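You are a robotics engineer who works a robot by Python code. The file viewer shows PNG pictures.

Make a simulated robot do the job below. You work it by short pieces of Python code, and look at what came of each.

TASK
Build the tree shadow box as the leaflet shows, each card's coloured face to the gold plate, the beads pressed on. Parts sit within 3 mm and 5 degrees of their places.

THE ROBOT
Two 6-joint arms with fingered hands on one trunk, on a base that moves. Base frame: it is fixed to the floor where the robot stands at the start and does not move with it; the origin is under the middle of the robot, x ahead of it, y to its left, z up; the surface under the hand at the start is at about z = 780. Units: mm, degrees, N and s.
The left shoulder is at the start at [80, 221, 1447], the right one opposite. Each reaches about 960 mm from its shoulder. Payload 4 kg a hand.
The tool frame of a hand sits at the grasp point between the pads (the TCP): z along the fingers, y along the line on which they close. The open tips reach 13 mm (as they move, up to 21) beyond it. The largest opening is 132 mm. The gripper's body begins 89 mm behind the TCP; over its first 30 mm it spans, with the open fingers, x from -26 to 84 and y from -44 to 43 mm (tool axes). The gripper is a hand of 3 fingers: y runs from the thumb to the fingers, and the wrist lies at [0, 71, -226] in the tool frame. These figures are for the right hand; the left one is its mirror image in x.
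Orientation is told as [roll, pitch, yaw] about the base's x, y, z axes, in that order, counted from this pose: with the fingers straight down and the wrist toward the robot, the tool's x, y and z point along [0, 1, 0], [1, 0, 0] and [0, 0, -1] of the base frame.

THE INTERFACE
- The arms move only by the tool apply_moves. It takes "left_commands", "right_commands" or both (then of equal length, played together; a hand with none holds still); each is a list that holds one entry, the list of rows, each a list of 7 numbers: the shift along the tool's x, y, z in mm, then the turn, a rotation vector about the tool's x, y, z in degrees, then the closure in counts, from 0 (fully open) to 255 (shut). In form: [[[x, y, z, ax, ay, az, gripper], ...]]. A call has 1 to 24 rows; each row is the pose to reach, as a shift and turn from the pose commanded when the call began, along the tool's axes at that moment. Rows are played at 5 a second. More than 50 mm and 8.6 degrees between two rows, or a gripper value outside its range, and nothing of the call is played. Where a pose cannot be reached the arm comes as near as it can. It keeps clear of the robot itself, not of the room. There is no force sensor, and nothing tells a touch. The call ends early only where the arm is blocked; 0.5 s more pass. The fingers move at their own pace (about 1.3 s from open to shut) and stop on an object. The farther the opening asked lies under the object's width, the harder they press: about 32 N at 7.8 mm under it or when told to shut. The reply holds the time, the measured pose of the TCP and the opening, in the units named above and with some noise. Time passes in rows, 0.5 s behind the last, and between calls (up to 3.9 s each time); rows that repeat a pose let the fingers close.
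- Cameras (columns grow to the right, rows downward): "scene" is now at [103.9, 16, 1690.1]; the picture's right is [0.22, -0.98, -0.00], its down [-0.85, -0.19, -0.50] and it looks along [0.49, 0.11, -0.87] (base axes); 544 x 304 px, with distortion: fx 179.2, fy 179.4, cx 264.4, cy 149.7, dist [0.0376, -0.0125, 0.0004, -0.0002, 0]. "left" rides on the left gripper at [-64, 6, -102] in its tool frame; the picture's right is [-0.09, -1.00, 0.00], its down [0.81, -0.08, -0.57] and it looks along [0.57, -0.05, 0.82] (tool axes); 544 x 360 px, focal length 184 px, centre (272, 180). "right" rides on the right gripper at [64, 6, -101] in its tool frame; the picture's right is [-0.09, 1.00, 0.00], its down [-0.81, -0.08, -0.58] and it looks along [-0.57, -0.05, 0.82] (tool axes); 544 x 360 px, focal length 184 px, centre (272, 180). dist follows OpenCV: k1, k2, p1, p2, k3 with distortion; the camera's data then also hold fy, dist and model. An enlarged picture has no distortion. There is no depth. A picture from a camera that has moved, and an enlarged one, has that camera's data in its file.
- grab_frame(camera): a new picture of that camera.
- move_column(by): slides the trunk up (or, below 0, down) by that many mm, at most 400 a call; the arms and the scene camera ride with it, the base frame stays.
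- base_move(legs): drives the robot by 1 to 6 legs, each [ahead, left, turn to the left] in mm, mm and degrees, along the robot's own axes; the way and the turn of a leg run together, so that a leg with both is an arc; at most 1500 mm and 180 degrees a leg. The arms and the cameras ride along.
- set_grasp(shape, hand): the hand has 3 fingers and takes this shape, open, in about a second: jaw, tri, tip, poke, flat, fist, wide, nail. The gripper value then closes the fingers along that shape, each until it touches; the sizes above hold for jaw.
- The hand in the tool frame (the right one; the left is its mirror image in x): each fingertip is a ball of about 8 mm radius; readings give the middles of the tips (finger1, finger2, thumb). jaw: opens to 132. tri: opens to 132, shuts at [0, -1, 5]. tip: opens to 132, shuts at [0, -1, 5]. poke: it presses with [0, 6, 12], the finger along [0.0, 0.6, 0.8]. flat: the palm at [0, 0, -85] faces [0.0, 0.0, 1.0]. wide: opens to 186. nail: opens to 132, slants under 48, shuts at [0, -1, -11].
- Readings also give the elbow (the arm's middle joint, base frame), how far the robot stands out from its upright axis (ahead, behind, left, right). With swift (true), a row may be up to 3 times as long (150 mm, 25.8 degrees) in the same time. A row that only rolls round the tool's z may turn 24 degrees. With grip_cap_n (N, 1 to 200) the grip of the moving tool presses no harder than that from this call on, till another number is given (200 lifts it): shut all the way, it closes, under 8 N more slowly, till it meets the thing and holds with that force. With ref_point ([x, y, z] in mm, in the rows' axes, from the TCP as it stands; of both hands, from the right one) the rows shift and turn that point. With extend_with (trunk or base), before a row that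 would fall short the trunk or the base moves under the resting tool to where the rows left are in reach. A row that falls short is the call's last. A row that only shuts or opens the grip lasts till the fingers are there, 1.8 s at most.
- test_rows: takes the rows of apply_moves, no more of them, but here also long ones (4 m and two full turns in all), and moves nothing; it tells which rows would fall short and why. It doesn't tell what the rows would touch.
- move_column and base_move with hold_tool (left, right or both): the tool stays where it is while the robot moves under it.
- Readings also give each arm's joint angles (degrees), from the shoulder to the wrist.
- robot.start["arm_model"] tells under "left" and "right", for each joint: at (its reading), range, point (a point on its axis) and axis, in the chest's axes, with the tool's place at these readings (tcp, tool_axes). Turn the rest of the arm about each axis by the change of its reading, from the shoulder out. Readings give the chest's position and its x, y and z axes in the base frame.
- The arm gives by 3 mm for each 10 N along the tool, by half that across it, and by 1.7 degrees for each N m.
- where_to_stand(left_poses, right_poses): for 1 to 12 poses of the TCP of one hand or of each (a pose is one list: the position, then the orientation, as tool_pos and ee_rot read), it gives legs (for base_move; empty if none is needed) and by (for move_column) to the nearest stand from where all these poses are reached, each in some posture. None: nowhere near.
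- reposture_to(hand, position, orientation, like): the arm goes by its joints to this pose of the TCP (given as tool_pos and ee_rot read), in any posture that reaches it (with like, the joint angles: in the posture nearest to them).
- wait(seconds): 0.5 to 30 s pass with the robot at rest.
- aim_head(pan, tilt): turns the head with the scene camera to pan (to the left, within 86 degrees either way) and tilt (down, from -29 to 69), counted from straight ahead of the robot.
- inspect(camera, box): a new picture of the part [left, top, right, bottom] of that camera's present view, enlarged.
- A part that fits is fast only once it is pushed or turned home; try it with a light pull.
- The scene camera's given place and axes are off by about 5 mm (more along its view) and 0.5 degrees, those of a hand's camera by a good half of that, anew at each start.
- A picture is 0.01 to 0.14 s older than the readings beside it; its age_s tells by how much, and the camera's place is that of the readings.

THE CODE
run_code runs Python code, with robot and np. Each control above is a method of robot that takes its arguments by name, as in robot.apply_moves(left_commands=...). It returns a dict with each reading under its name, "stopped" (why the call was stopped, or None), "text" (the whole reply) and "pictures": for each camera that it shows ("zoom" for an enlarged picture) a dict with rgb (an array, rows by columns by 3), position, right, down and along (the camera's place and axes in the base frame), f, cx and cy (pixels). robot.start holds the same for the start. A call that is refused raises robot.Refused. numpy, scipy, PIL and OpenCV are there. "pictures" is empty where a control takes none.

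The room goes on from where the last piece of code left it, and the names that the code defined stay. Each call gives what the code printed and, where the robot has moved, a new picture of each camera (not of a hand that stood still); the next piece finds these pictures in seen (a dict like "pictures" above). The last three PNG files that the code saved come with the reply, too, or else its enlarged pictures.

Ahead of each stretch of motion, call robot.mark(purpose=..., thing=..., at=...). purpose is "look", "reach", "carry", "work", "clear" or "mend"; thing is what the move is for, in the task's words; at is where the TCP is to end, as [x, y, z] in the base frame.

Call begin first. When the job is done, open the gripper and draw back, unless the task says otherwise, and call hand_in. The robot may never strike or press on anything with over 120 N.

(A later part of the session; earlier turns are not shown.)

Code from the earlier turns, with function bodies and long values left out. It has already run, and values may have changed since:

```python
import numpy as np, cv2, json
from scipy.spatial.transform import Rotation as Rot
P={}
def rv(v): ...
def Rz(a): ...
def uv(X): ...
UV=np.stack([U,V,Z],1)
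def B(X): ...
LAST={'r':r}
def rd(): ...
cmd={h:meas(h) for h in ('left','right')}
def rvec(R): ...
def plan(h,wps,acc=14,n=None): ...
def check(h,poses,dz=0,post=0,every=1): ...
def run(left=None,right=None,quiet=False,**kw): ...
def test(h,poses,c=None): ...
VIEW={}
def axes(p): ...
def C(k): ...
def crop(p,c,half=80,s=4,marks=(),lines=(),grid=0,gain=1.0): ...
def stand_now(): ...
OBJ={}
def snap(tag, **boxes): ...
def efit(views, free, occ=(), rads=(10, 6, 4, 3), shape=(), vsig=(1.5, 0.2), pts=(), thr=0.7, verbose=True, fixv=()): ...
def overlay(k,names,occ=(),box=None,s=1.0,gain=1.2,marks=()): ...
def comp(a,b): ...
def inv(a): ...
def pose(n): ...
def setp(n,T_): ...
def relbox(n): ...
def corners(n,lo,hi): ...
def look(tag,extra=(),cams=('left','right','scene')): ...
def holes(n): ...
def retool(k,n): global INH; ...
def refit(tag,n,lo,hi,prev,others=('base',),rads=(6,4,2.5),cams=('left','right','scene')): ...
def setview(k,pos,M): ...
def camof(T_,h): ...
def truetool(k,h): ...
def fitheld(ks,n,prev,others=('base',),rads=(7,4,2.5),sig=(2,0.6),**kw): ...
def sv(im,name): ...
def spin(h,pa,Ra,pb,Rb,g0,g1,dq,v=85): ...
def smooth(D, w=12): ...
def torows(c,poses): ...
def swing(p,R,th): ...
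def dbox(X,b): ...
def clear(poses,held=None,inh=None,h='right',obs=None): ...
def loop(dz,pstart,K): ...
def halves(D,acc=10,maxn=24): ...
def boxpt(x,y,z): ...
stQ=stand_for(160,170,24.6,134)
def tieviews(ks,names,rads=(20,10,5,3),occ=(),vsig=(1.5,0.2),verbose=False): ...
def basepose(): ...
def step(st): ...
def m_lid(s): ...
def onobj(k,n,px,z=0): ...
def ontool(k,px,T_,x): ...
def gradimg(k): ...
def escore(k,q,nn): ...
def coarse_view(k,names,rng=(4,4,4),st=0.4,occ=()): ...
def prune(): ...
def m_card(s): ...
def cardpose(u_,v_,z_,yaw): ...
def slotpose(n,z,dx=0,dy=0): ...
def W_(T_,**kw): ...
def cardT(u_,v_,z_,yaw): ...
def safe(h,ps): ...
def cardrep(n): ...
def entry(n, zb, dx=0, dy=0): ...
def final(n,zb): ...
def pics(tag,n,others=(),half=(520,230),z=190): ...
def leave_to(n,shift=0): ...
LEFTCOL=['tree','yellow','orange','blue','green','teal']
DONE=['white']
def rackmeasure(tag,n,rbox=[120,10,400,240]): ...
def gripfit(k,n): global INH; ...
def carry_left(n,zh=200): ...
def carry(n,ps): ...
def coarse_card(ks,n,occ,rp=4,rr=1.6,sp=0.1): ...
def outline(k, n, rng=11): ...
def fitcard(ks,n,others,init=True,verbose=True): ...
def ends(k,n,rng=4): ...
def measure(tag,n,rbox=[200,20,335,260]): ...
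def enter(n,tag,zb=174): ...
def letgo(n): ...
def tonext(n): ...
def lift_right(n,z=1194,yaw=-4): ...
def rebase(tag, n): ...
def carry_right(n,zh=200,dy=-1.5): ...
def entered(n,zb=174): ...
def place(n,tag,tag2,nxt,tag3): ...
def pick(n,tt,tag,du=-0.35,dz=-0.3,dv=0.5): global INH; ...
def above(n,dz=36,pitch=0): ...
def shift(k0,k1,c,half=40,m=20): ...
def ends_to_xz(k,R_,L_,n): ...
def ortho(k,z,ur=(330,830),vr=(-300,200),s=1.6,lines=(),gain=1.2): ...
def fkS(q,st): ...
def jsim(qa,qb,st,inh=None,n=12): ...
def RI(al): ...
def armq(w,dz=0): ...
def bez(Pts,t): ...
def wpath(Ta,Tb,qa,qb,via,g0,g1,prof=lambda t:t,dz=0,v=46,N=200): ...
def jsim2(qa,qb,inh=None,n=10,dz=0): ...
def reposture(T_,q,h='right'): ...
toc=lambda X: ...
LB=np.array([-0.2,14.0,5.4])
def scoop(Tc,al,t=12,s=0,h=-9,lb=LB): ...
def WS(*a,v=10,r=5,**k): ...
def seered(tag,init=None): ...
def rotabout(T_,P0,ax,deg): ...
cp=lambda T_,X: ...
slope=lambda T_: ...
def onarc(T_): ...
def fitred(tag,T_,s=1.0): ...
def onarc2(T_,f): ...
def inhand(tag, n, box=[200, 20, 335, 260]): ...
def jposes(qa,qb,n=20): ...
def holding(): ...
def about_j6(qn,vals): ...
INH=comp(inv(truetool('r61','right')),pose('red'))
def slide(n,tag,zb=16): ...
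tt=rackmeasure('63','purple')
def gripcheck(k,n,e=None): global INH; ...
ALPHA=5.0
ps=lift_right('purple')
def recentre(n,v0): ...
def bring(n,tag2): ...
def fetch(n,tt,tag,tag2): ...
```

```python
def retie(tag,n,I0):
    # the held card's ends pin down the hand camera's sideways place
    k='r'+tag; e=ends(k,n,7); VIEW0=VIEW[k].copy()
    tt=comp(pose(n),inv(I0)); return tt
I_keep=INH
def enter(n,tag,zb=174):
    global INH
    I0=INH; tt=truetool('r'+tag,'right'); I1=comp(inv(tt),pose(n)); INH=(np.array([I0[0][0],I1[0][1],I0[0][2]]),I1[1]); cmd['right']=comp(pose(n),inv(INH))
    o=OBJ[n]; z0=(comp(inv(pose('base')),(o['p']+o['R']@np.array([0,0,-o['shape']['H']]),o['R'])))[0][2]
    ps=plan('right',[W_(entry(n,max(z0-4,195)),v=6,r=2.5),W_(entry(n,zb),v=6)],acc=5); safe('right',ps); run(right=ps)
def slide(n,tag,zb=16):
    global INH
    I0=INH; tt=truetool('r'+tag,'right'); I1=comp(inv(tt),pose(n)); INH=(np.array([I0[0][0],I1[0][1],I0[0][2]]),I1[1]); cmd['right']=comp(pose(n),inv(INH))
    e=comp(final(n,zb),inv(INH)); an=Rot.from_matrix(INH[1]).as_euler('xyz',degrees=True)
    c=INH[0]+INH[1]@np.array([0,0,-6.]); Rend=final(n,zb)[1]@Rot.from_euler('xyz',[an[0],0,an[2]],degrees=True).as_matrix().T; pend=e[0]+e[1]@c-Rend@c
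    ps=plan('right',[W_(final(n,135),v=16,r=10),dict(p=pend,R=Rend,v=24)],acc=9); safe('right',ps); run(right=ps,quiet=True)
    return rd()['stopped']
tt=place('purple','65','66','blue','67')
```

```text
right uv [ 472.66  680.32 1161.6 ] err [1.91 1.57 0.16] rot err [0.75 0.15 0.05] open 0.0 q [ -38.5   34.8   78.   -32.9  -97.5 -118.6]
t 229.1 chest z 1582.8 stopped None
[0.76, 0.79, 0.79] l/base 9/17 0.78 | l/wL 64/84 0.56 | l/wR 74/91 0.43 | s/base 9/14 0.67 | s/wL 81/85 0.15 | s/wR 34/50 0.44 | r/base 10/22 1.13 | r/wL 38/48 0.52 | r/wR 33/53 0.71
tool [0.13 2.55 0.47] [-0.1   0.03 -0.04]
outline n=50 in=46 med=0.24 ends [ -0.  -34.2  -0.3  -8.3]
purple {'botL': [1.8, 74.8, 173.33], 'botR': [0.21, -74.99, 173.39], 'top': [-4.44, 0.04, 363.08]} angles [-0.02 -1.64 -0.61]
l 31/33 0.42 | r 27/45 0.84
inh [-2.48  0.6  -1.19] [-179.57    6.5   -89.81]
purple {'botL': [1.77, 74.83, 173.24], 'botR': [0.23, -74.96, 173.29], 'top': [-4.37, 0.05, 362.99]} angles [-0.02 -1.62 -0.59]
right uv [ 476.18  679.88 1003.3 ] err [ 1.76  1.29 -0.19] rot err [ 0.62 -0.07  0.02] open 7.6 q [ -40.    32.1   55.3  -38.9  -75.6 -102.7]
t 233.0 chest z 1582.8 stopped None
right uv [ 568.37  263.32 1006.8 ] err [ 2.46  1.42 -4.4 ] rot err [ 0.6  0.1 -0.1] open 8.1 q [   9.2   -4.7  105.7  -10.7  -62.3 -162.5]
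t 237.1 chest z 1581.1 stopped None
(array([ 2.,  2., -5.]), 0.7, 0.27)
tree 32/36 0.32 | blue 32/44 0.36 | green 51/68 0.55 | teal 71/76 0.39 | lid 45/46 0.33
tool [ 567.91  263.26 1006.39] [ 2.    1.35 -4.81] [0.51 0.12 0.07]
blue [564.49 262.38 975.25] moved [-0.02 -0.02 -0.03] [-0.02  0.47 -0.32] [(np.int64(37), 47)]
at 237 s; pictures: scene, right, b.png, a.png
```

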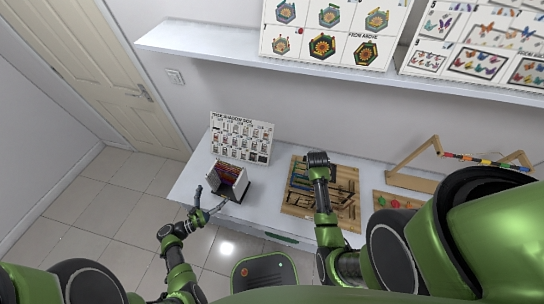

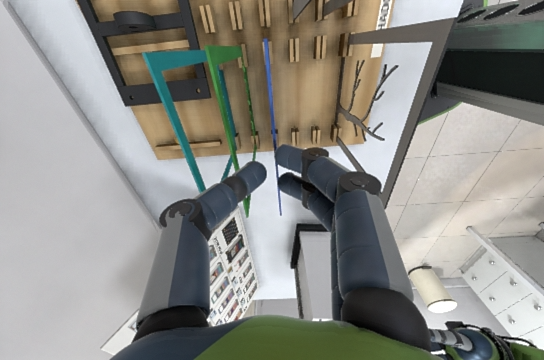

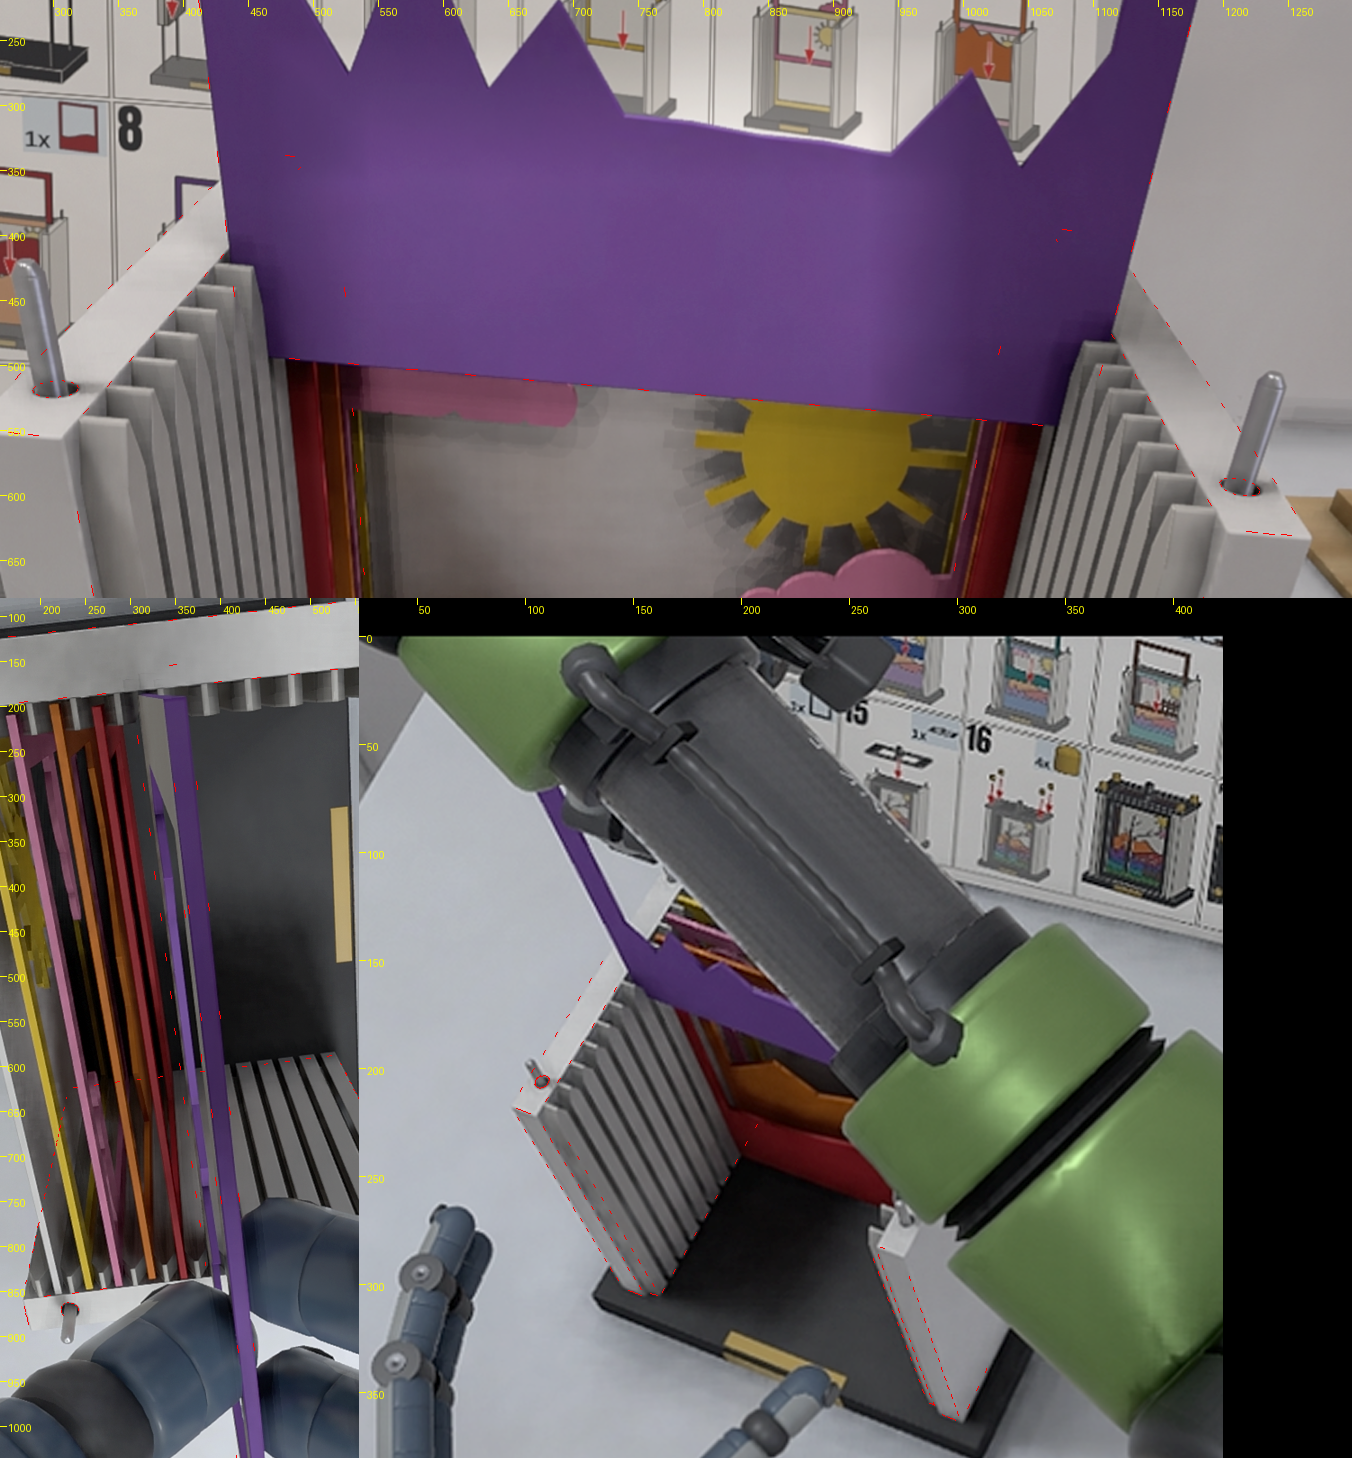

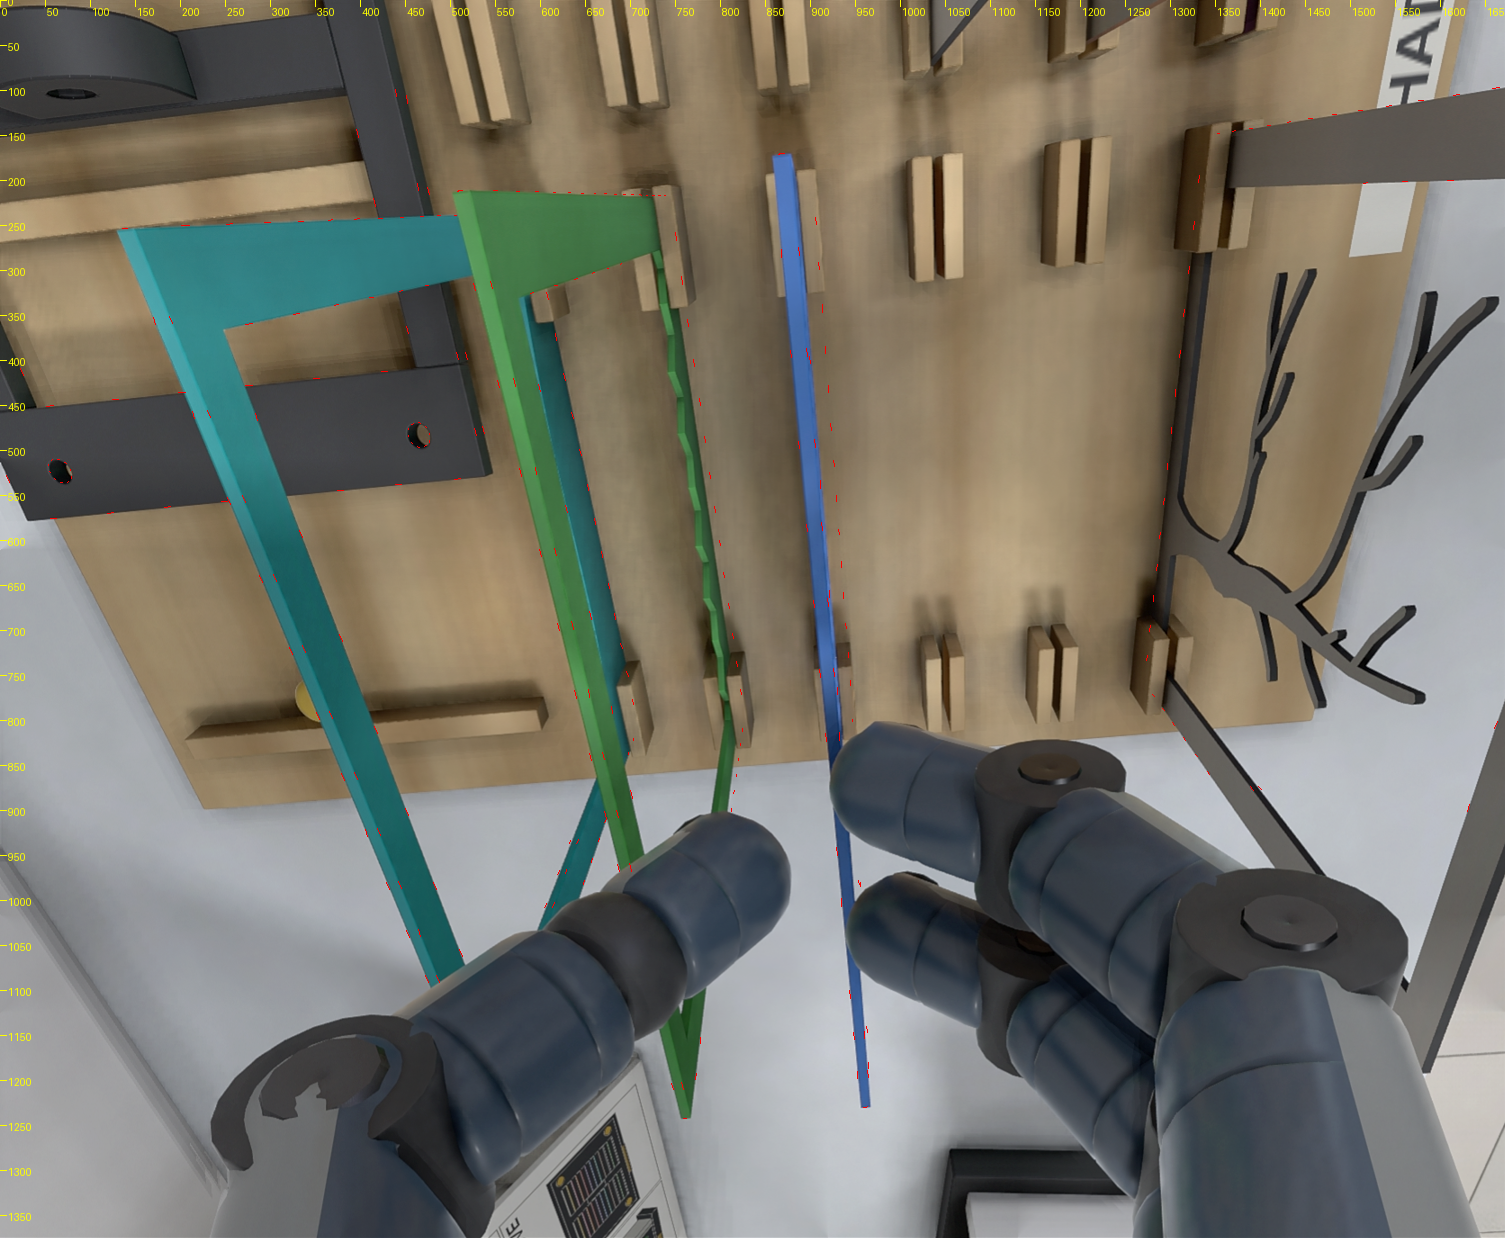

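```python
def measure(tag,n,rbox=[185,20,350,260]):
    prune(); setp(n,comp(cmd['right'],INH)); oth=['base','wL','wR']
    ks=look(tag,corners(n,(-1,-75,-190),(1,75,-110)),cams=('left','scene'))+snap(tag,right=rbox)
    cv=[coarse_view(k,oth,occ=[n]+DONE)[1] for k in ks]
    tieviews(ks,oth,occ=[n]+DONE,rads=(6,4,3),vsig=(1.5,0.15))
    print(cv,' | '.join('%s/%s %d/%d %.2f'%(m[0][0],m[1],(np.abs(e)<1).sum(),len(e),np.median(np.abs(e))) for m,e in LAST['M'] if len(e)))
    tt=truetool('r'+tag,'right'); print('tool',UV.T@(tt[0]-cmd['right'][0]),UV.T@rvec(tt[1]@cmd['right'][1].T),'view',VIEW['r'+tag])
    fitcard(ks,n,oth+DONE); pics(tag,n,['wL','wR']); return ks
ALPHA=5.6
ks=fetch('blue',tt,'68','69')
```

```text
right uv [565.87 263.81 973.8 ] err [ 1.73  1.43 -0.  ] rot err [ 0.1 -0.   0. ] open 2.0 q [   8.8   -5.3  100.8  -12.1  -57.1 -161. ]
t 239.6 chest z 1581.1 stopped None
[[11.3, 6.8, 3.7], [-11.6, 6.8, 4.6], [0.0, -7.1, 2.7]]
ends [335. 110.] [ 473. 1341.] grip [ 0.24  0.37 -2.5  -0.  ] gap 13.899999999999999
right uv [ 465.47  685.8  1189.5 ] err [0.03 1.16 2.11] rot err [ 0.3  -0.03 -0.02] open 0.3 q [ -39.2   36.6   79.8  -32.7 -101.1 -120.4]
t 244.7 chest z 1581.2 stopped None
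Traceback (most recent call last):
  File "code152", line 10, in <module>
    ks=fetch('blue',tt,'68','69')
  File "code150", line 10, in fetch
    v0=uv(OBJ[n]['p'])[1]; pick(n,tt,tag,dz=-1.4,dv=0); recentre(n,v0); return bring(n,tag2)
                                                                               ~~~~~^^^^^^^^
  File "code150", line 8, in bring
    print('gap',holding()); return measure(tag2,n)
                ~~~~~~~^^
  File "code139", line 2, in holding
    f=np.array(rd()['right_fingertips']); gap=f[:2,1].mean()-f[2,1]; assert 9<gap<20,('card gone?',f); return gap
                                                                            ^^^^^^^^
AssertionError: ('card gone?', array([[ 12.4,   4.1,   4. ],
       [-11.6,   2.4,   2.7],
       [  1.1,  -3.3,   1.1]]))
at 245 s; pictures: scene, right, b.png
```

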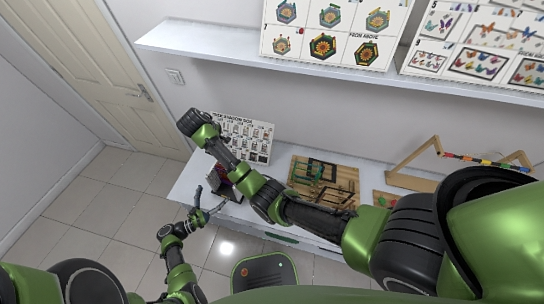

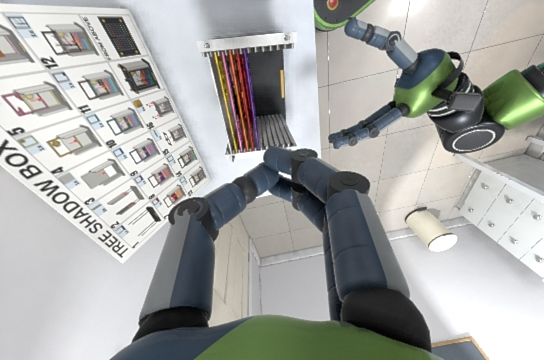

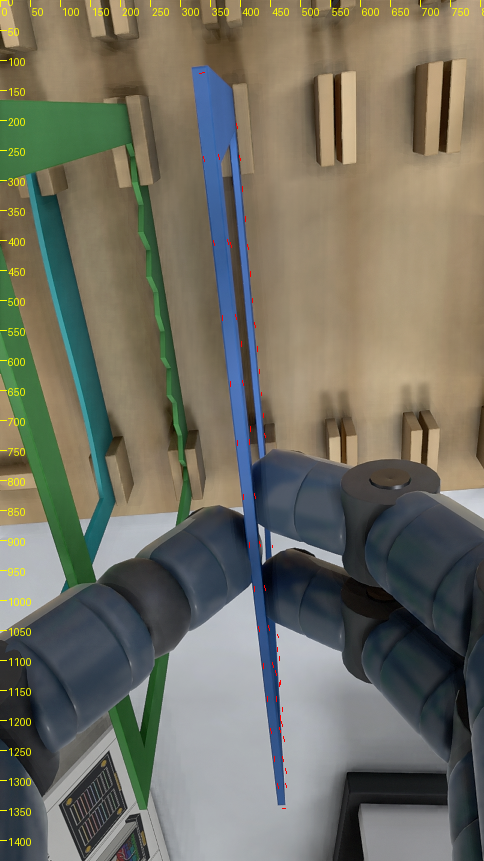

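```python
prune(); ks=snap('70',scene=[225,135,385,235],left=[300,90,544,270])
for k,s in (('s70',1.9),('l70',1.2)):
    hw=np.array(P[k]['rgb'].shape[1::-1])/2; sv(crop(P[k],hw,hw,s,grid=50,gain=1.3),k[0]+'.png')
print(rd()['text'])
```

```text
time: 244.7
left_tool_pos: [498.6, 586.1, 1010.2]
left_ee_rot: [-90.0, -0.1, 67.6]
left_opening: 131.9
left_shape: jaw
left_fingertips: [[-12.1, 73.5, 5.3], [12.2, 74.6, 4.3], [-0.4, -75.0, 3.9]]
left_joint angles: [31.7, -8.9, 0.0, 70.9, 83.1, -102.5, -28.9]
left_elbow: [104.6, 545.7, 1205.3]
right_tool_pos: [621.4, 548.5, 1189.5]
right_ee_rot: [-0.3, -5.6, 158.9]
right_opening: 0.3
right_shape: jaw
right_fingertips: [[12.4, 4.1, 4.0], [-11.6, 2.4, 2.7], [1.1, -3.3, 1.1]]
right_joint angles: [-39.2, 36.6, 0.0, 79.8, -32.7, -101.1, -120.4]
right_elbow: [362.1, 320.2, 1300.7]
right joints allow a turn about the tool's z of: [30.0, -50.0]
trunk travel left (down, up): [-835.0, 5.0]
robot x, y, heading: [77.1, 324.6, 10.1]
stands out: [631.0, 290.0, 414.0, 320.0]
chest position: [82.4, 331.0, 1581.2]
chest axes: [[0.9845, 0.1756, -0.002], [-0.1756, 0.9845, -0.0011], [0.0018, 0.0014, 1.0]]
head pan, tilt: [-10.0, 54.9]
at 245 s; pictures: s.png, l.png
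```

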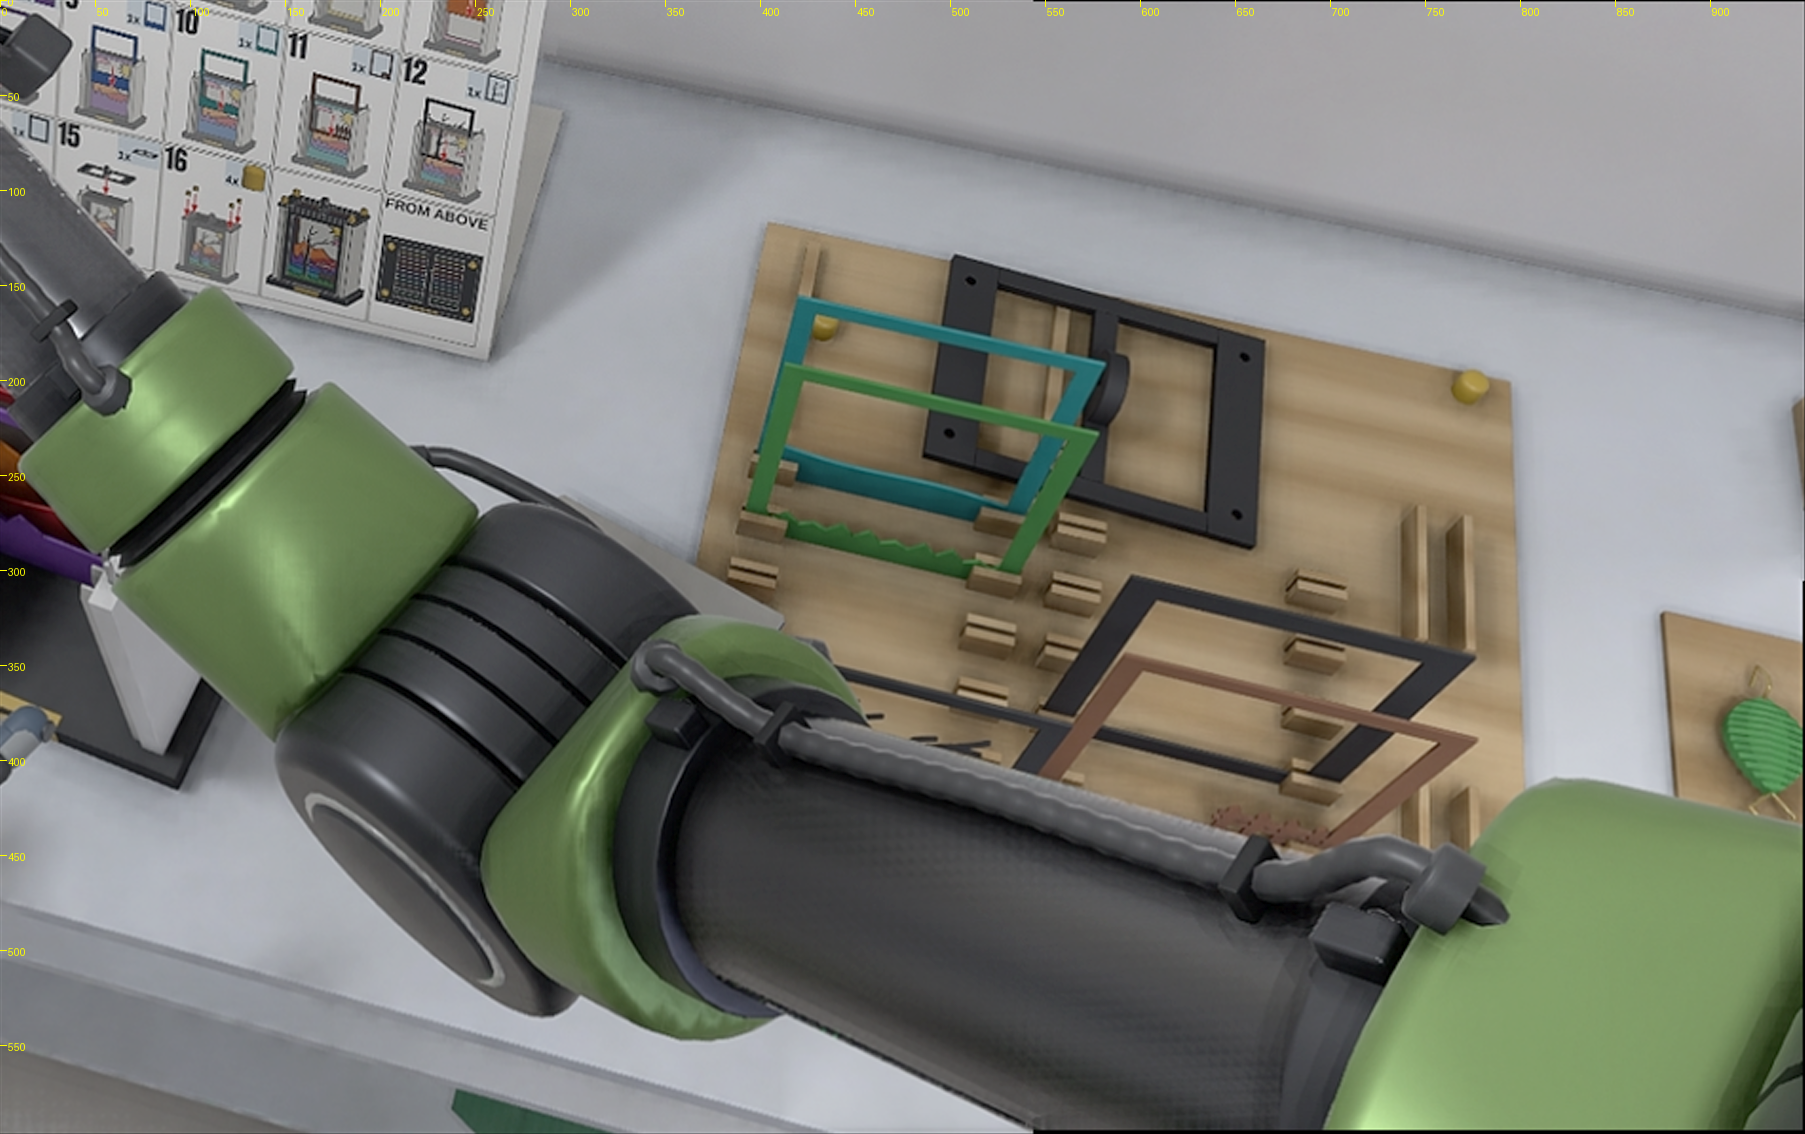

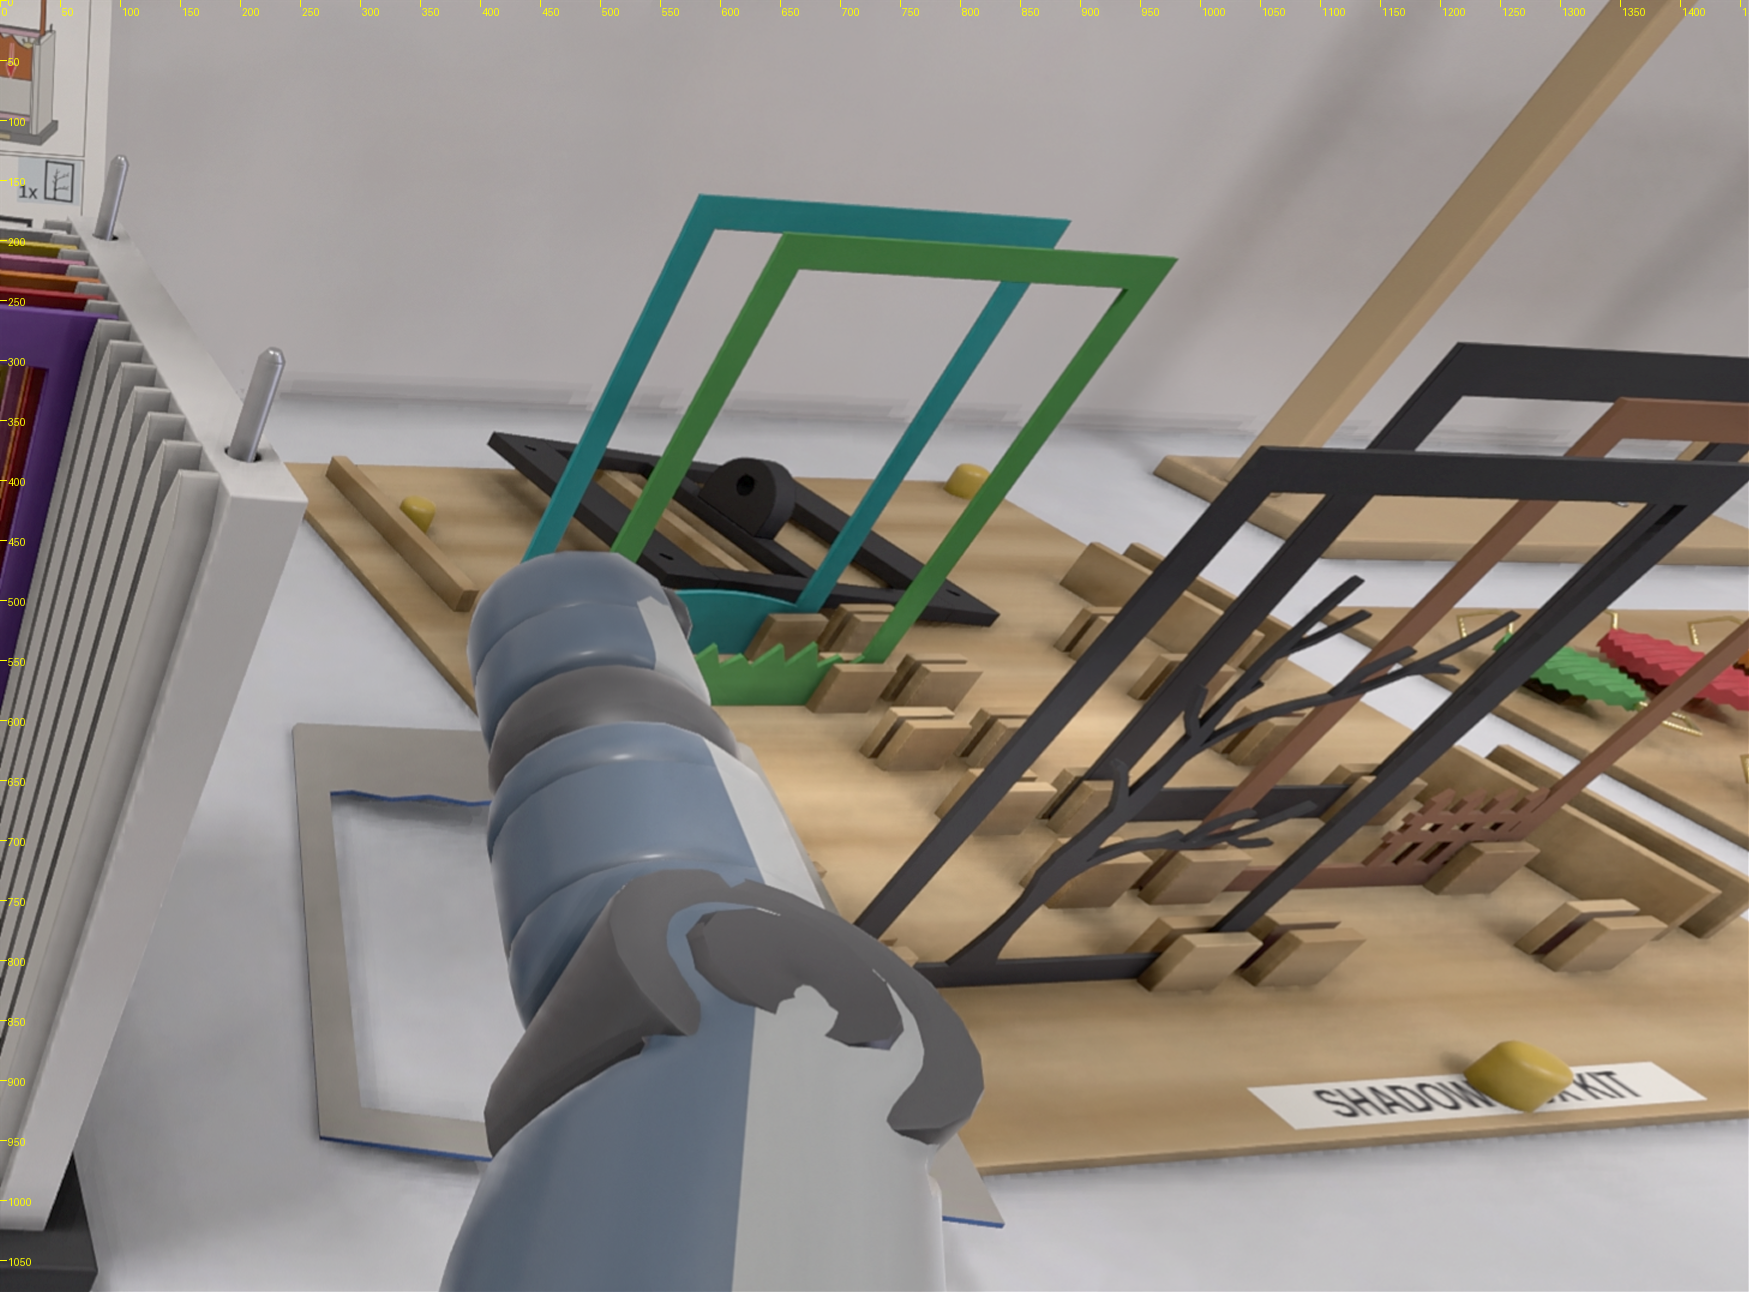

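```python
print(coarse_view('s70',['lid','teal','green','black'],rng=(8,8,6),st=0.7),coarse_view('l70',['teal','green','tree','lid','wR'],rng=(6,6,6),st=0.6))
tieviews(['s70'],['lid','teal','green','black','brown'],rads=(6,4,3),vsig=(3,.3),verbose=True); tieviews(['l70'],['teal','green','tree','lid','wR'],rads=(6,4,3),vsig=(3,.3),verbose=True)
setp('blue',(B([385,440,790]),UV@Rz(-15)@rv([0,-90,0])))
pts=[('l70','blue',(1,74,-189),(294/1.2,726/1.2)),('l70','blue',(1,75,0),(320/1.2,1136/1.2)),('l70','blue',(1,-75,0),(1003/1.2,1223/1.2)),('l70','blue',(1,64,-11),(361/1.2,1106/1.2)),('s70','blue',(1,74,-189),(566/1.9,496/1.9)),('s70','blue',(1,-74,-189),(782/1.9,615/1.9))]
efit({'s70':['blue'],'l70':['blue']},{'blue':(100,40)},pts=pts,rads=(),fixv=['s70','l70'])
efit({'s70':['blue'],'l70':['blue']},{'blue':(3,2)},pts=pts,rads=(4,3),fixv=['s70','l70'])
for nm,X in dict(botL=(0,75,-190),botR=(0,-75,-190),topL=(0,75,0),topR=(0,-75,0)).items(): print(nm,uv(cp(pose('blue'),X)))
sv(overlay('l70',['blue','tree','wR'],s=1.2),'a.png'); sv(overlay('s70',['blue','green'],s=1.5),'b.png')
```

```text
(array([ 2.5, -1. , -1.8]), 0.89, 0.54) (array([-3.6,  3. ,  1.2]), 0.7, 0.36)
s70/lid n=131 in=124 med=0.17 | s70/teal n=123 in=109 med=0.28 | s70/green n=129 in=75 med=0.56 | s70/black n=123 in=104 med=0.50 | s70/brown n=129 in=83 med=0.40
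s70 [ 2.29 -0.44  1.34 -0.03 -0.08 -0.07]
l70/teal n=98 in=44 med=1.03 | l70/green n=97 in=58 med=0.94 | l70/tree n=73 in=21 med=1.44 | l70/lid n=101 in=90 med=0.33 | l70/wR n=94 in=83 med=0.43
l70 [-2.95 -0.73 -1.31 -0.08  0.19  0.16]

pts [[0.5, -0.1], [-0.0, -0.6], [-0.2, -0.5], [-0.1, 1.1], [-2.0, -0.6], [1.3, 1.3]]
s70 [ 2.29 -0.44  1.34 -0.03 -0.08 -0.07]
l70 [-2.95 -0.73 -1.31 -0.08  0.19  0.16]
blue [396.53 446.48 797.75] [-89.01 -76.3   65.75] sd [0.51 0.38 0.39 0.13 0.2  0.27]
s70/blue n=7 in=5 med=0.10 | l70/blue n=62 in=53 med=0.49
pts [[-0.4, -1.6], [-0.4, -0.6], [-0.3, -0.8], [-0.4, 1.0], [-2.7, -1.1], [0.7, 0.7]]
s70 [ 2.29 -0.44  1.34 -0.03 -0.08 -0.07]
l70 [-2.95 -0.73 -1.31 -0.08  0.19  0.16]
blue [396.37 446.82 798.08] [-89.65 -76.38  66.51] sd [0.42 0.11 0.33 0.06 0.09 0.19]
botL [599.7  439.17 780.14]
botR [542.45 305.1  815.46]
topL [425.   513.86 780.42]
topR [367.74 379.79 815.74]
at 245 s; pictures: a.png, b.png
```

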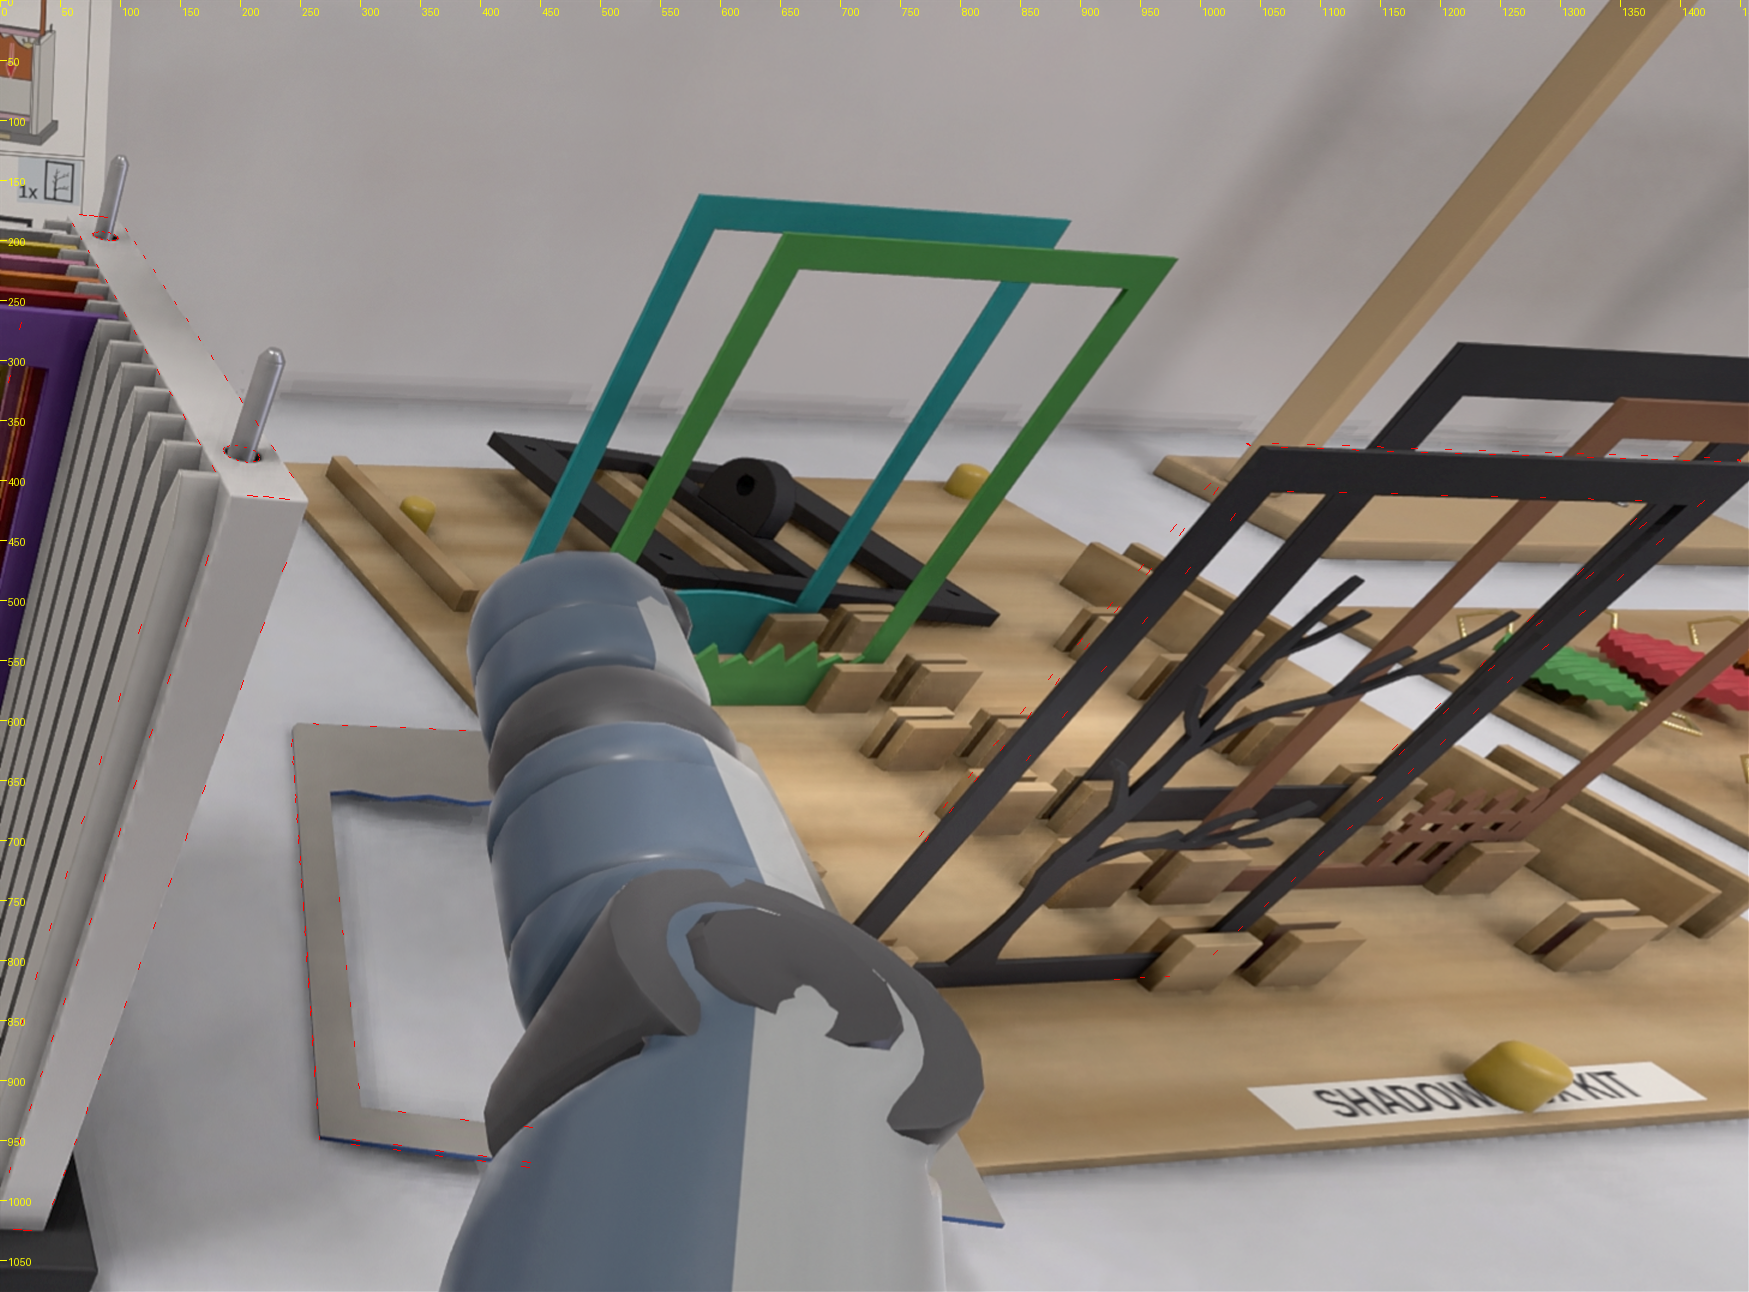

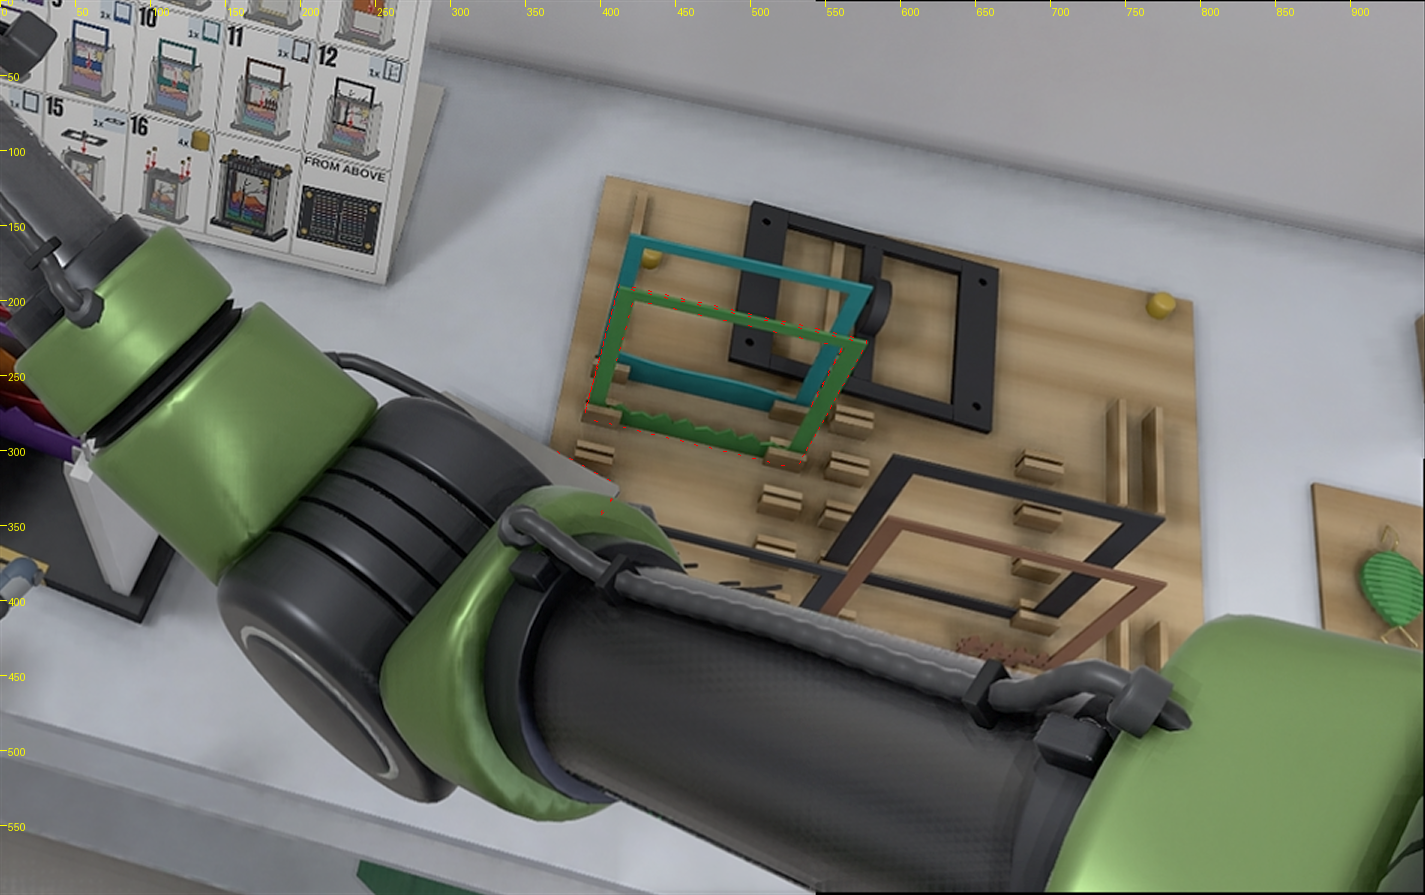

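```python
import inspect as _i
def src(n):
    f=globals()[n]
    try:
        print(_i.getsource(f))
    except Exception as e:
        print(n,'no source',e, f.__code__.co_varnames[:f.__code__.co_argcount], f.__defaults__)
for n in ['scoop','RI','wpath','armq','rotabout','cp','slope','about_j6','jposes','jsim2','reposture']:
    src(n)
print(LB)
```

```text
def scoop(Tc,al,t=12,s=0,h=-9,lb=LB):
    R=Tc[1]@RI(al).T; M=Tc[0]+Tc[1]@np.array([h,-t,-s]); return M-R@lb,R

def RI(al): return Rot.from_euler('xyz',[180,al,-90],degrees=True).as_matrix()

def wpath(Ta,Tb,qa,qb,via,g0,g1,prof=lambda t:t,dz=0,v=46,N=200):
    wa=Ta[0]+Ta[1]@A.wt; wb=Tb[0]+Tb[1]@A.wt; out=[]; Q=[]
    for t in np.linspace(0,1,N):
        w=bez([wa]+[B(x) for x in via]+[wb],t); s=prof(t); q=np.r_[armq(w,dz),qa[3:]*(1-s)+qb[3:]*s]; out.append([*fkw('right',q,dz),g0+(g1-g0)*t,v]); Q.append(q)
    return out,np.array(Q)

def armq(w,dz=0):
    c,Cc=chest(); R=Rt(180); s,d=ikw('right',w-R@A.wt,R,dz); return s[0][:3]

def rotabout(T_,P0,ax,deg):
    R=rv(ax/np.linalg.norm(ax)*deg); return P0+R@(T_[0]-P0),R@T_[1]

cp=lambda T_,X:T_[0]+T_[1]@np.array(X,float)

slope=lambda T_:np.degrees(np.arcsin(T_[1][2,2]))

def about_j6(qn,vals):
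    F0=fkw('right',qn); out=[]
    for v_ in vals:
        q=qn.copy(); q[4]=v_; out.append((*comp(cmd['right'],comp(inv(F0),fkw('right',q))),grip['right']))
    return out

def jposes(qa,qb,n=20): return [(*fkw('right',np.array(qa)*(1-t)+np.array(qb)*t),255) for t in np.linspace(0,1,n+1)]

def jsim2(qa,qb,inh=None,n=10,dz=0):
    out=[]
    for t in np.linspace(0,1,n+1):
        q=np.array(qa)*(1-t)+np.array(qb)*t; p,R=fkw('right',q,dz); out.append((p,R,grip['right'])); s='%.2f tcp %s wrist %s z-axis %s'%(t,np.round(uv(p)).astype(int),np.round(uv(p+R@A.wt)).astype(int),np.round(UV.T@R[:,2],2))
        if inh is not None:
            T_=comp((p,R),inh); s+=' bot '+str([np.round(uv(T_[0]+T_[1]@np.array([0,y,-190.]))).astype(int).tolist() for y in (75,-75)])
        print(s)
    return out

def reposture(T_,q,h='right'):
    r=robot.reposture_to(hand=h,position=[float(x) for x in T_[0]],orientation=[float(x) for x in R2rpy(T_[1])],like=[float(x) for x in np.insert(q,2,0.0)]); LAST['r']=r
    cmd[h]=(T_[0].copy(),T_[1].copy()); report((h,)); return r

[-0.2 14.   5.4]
at 245 s; pictures: none, as the robot has not moved
```

```python
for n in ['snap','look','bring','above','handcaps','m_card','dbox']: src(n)
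prune()
ks=snap('71',scene=[170,100,400,260]); print(ks)
c=C('s70'); setview('s71',c['position'],axes(c))
sv(overlay('s71',['blue'],s=1.0),'a.png')
r=robot.grab_frame(camera='left'); sv(cv2.resize(r['pictures']['left']['rgb'],None,fx=2,fy=2),'b.png')
r=robot.grab_frame(camera='right'); sv(cv2.resize(r['pictures']['right']['rgb'],None,fx=2,fy=2),'c.png')
print(stand_now())
```

```text
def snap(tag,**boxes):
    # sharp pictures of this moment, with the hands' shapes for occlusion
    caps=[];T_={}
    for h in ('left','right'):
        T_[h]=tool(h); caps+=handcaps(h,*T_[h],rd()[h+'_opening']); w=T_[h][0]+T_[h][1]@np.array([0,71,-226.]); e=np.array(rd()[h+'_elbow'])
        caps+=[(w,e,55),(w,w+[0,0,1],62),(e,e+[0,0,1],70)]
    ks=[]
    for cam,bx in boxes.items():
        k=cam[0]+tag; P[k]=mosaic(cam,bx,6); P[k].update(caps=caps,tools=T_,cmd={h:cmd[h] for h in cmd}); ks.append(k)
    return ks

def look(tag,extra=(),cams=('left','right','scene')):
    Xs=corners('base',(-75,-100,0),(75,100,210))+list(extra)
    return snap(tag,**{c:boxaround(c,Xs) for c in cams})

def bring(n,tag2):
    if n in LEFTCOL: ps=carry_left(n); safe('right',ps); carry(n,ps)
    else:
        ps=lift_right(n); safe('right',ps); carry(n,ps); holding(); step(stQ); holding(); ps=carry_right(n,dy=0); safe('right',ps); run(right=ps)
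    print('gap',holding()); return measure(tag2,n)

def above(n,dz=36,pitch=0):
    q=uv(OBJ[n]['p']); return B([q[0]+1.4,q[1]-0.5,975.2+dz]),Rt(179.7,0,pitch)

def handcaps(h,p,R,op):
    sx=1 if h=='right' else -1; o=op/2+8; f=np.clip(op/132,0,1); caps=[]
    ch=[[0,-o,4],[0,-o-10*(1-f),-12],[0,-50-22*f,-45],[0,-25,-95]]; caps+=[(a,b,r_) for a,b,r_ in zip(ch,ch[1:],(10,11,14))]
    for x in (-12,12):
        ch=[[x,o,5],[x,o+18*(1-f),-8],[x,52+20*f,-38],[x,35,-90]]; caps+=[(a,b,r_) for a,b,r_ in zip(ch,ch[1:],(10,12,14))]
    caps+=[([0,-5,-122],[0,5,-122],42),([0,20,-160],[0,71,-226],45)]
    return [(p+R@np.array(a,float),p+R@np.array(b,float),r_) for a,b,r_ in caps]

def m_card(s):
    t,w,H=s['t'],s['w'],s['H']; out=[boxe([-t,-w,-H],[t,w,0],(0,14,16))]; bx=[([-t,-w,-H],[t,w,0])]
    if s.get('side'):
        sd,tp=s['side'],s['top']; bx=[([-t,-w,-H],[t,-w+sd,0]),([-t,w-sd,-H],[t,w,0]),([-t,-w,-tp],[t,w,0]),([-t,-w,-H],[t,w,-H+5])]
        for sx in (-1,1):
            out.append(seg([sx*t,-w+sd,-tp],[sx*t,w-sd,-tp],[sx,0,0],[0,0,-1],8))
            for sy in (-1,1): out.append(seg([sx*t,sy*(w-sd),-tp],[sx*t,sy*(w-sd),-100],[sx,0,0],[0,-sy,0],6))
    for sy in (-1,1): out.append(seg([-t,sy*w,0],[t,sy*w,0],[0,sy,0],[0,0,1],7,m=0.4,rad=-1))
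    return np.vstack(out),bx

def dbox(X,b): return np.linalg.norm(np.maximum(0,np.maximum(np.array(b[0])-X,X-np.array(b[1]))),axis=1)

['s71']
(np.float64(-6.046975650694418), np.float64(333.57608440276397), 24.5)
at 245 s; pictures: a.png, b.png, c.png
```

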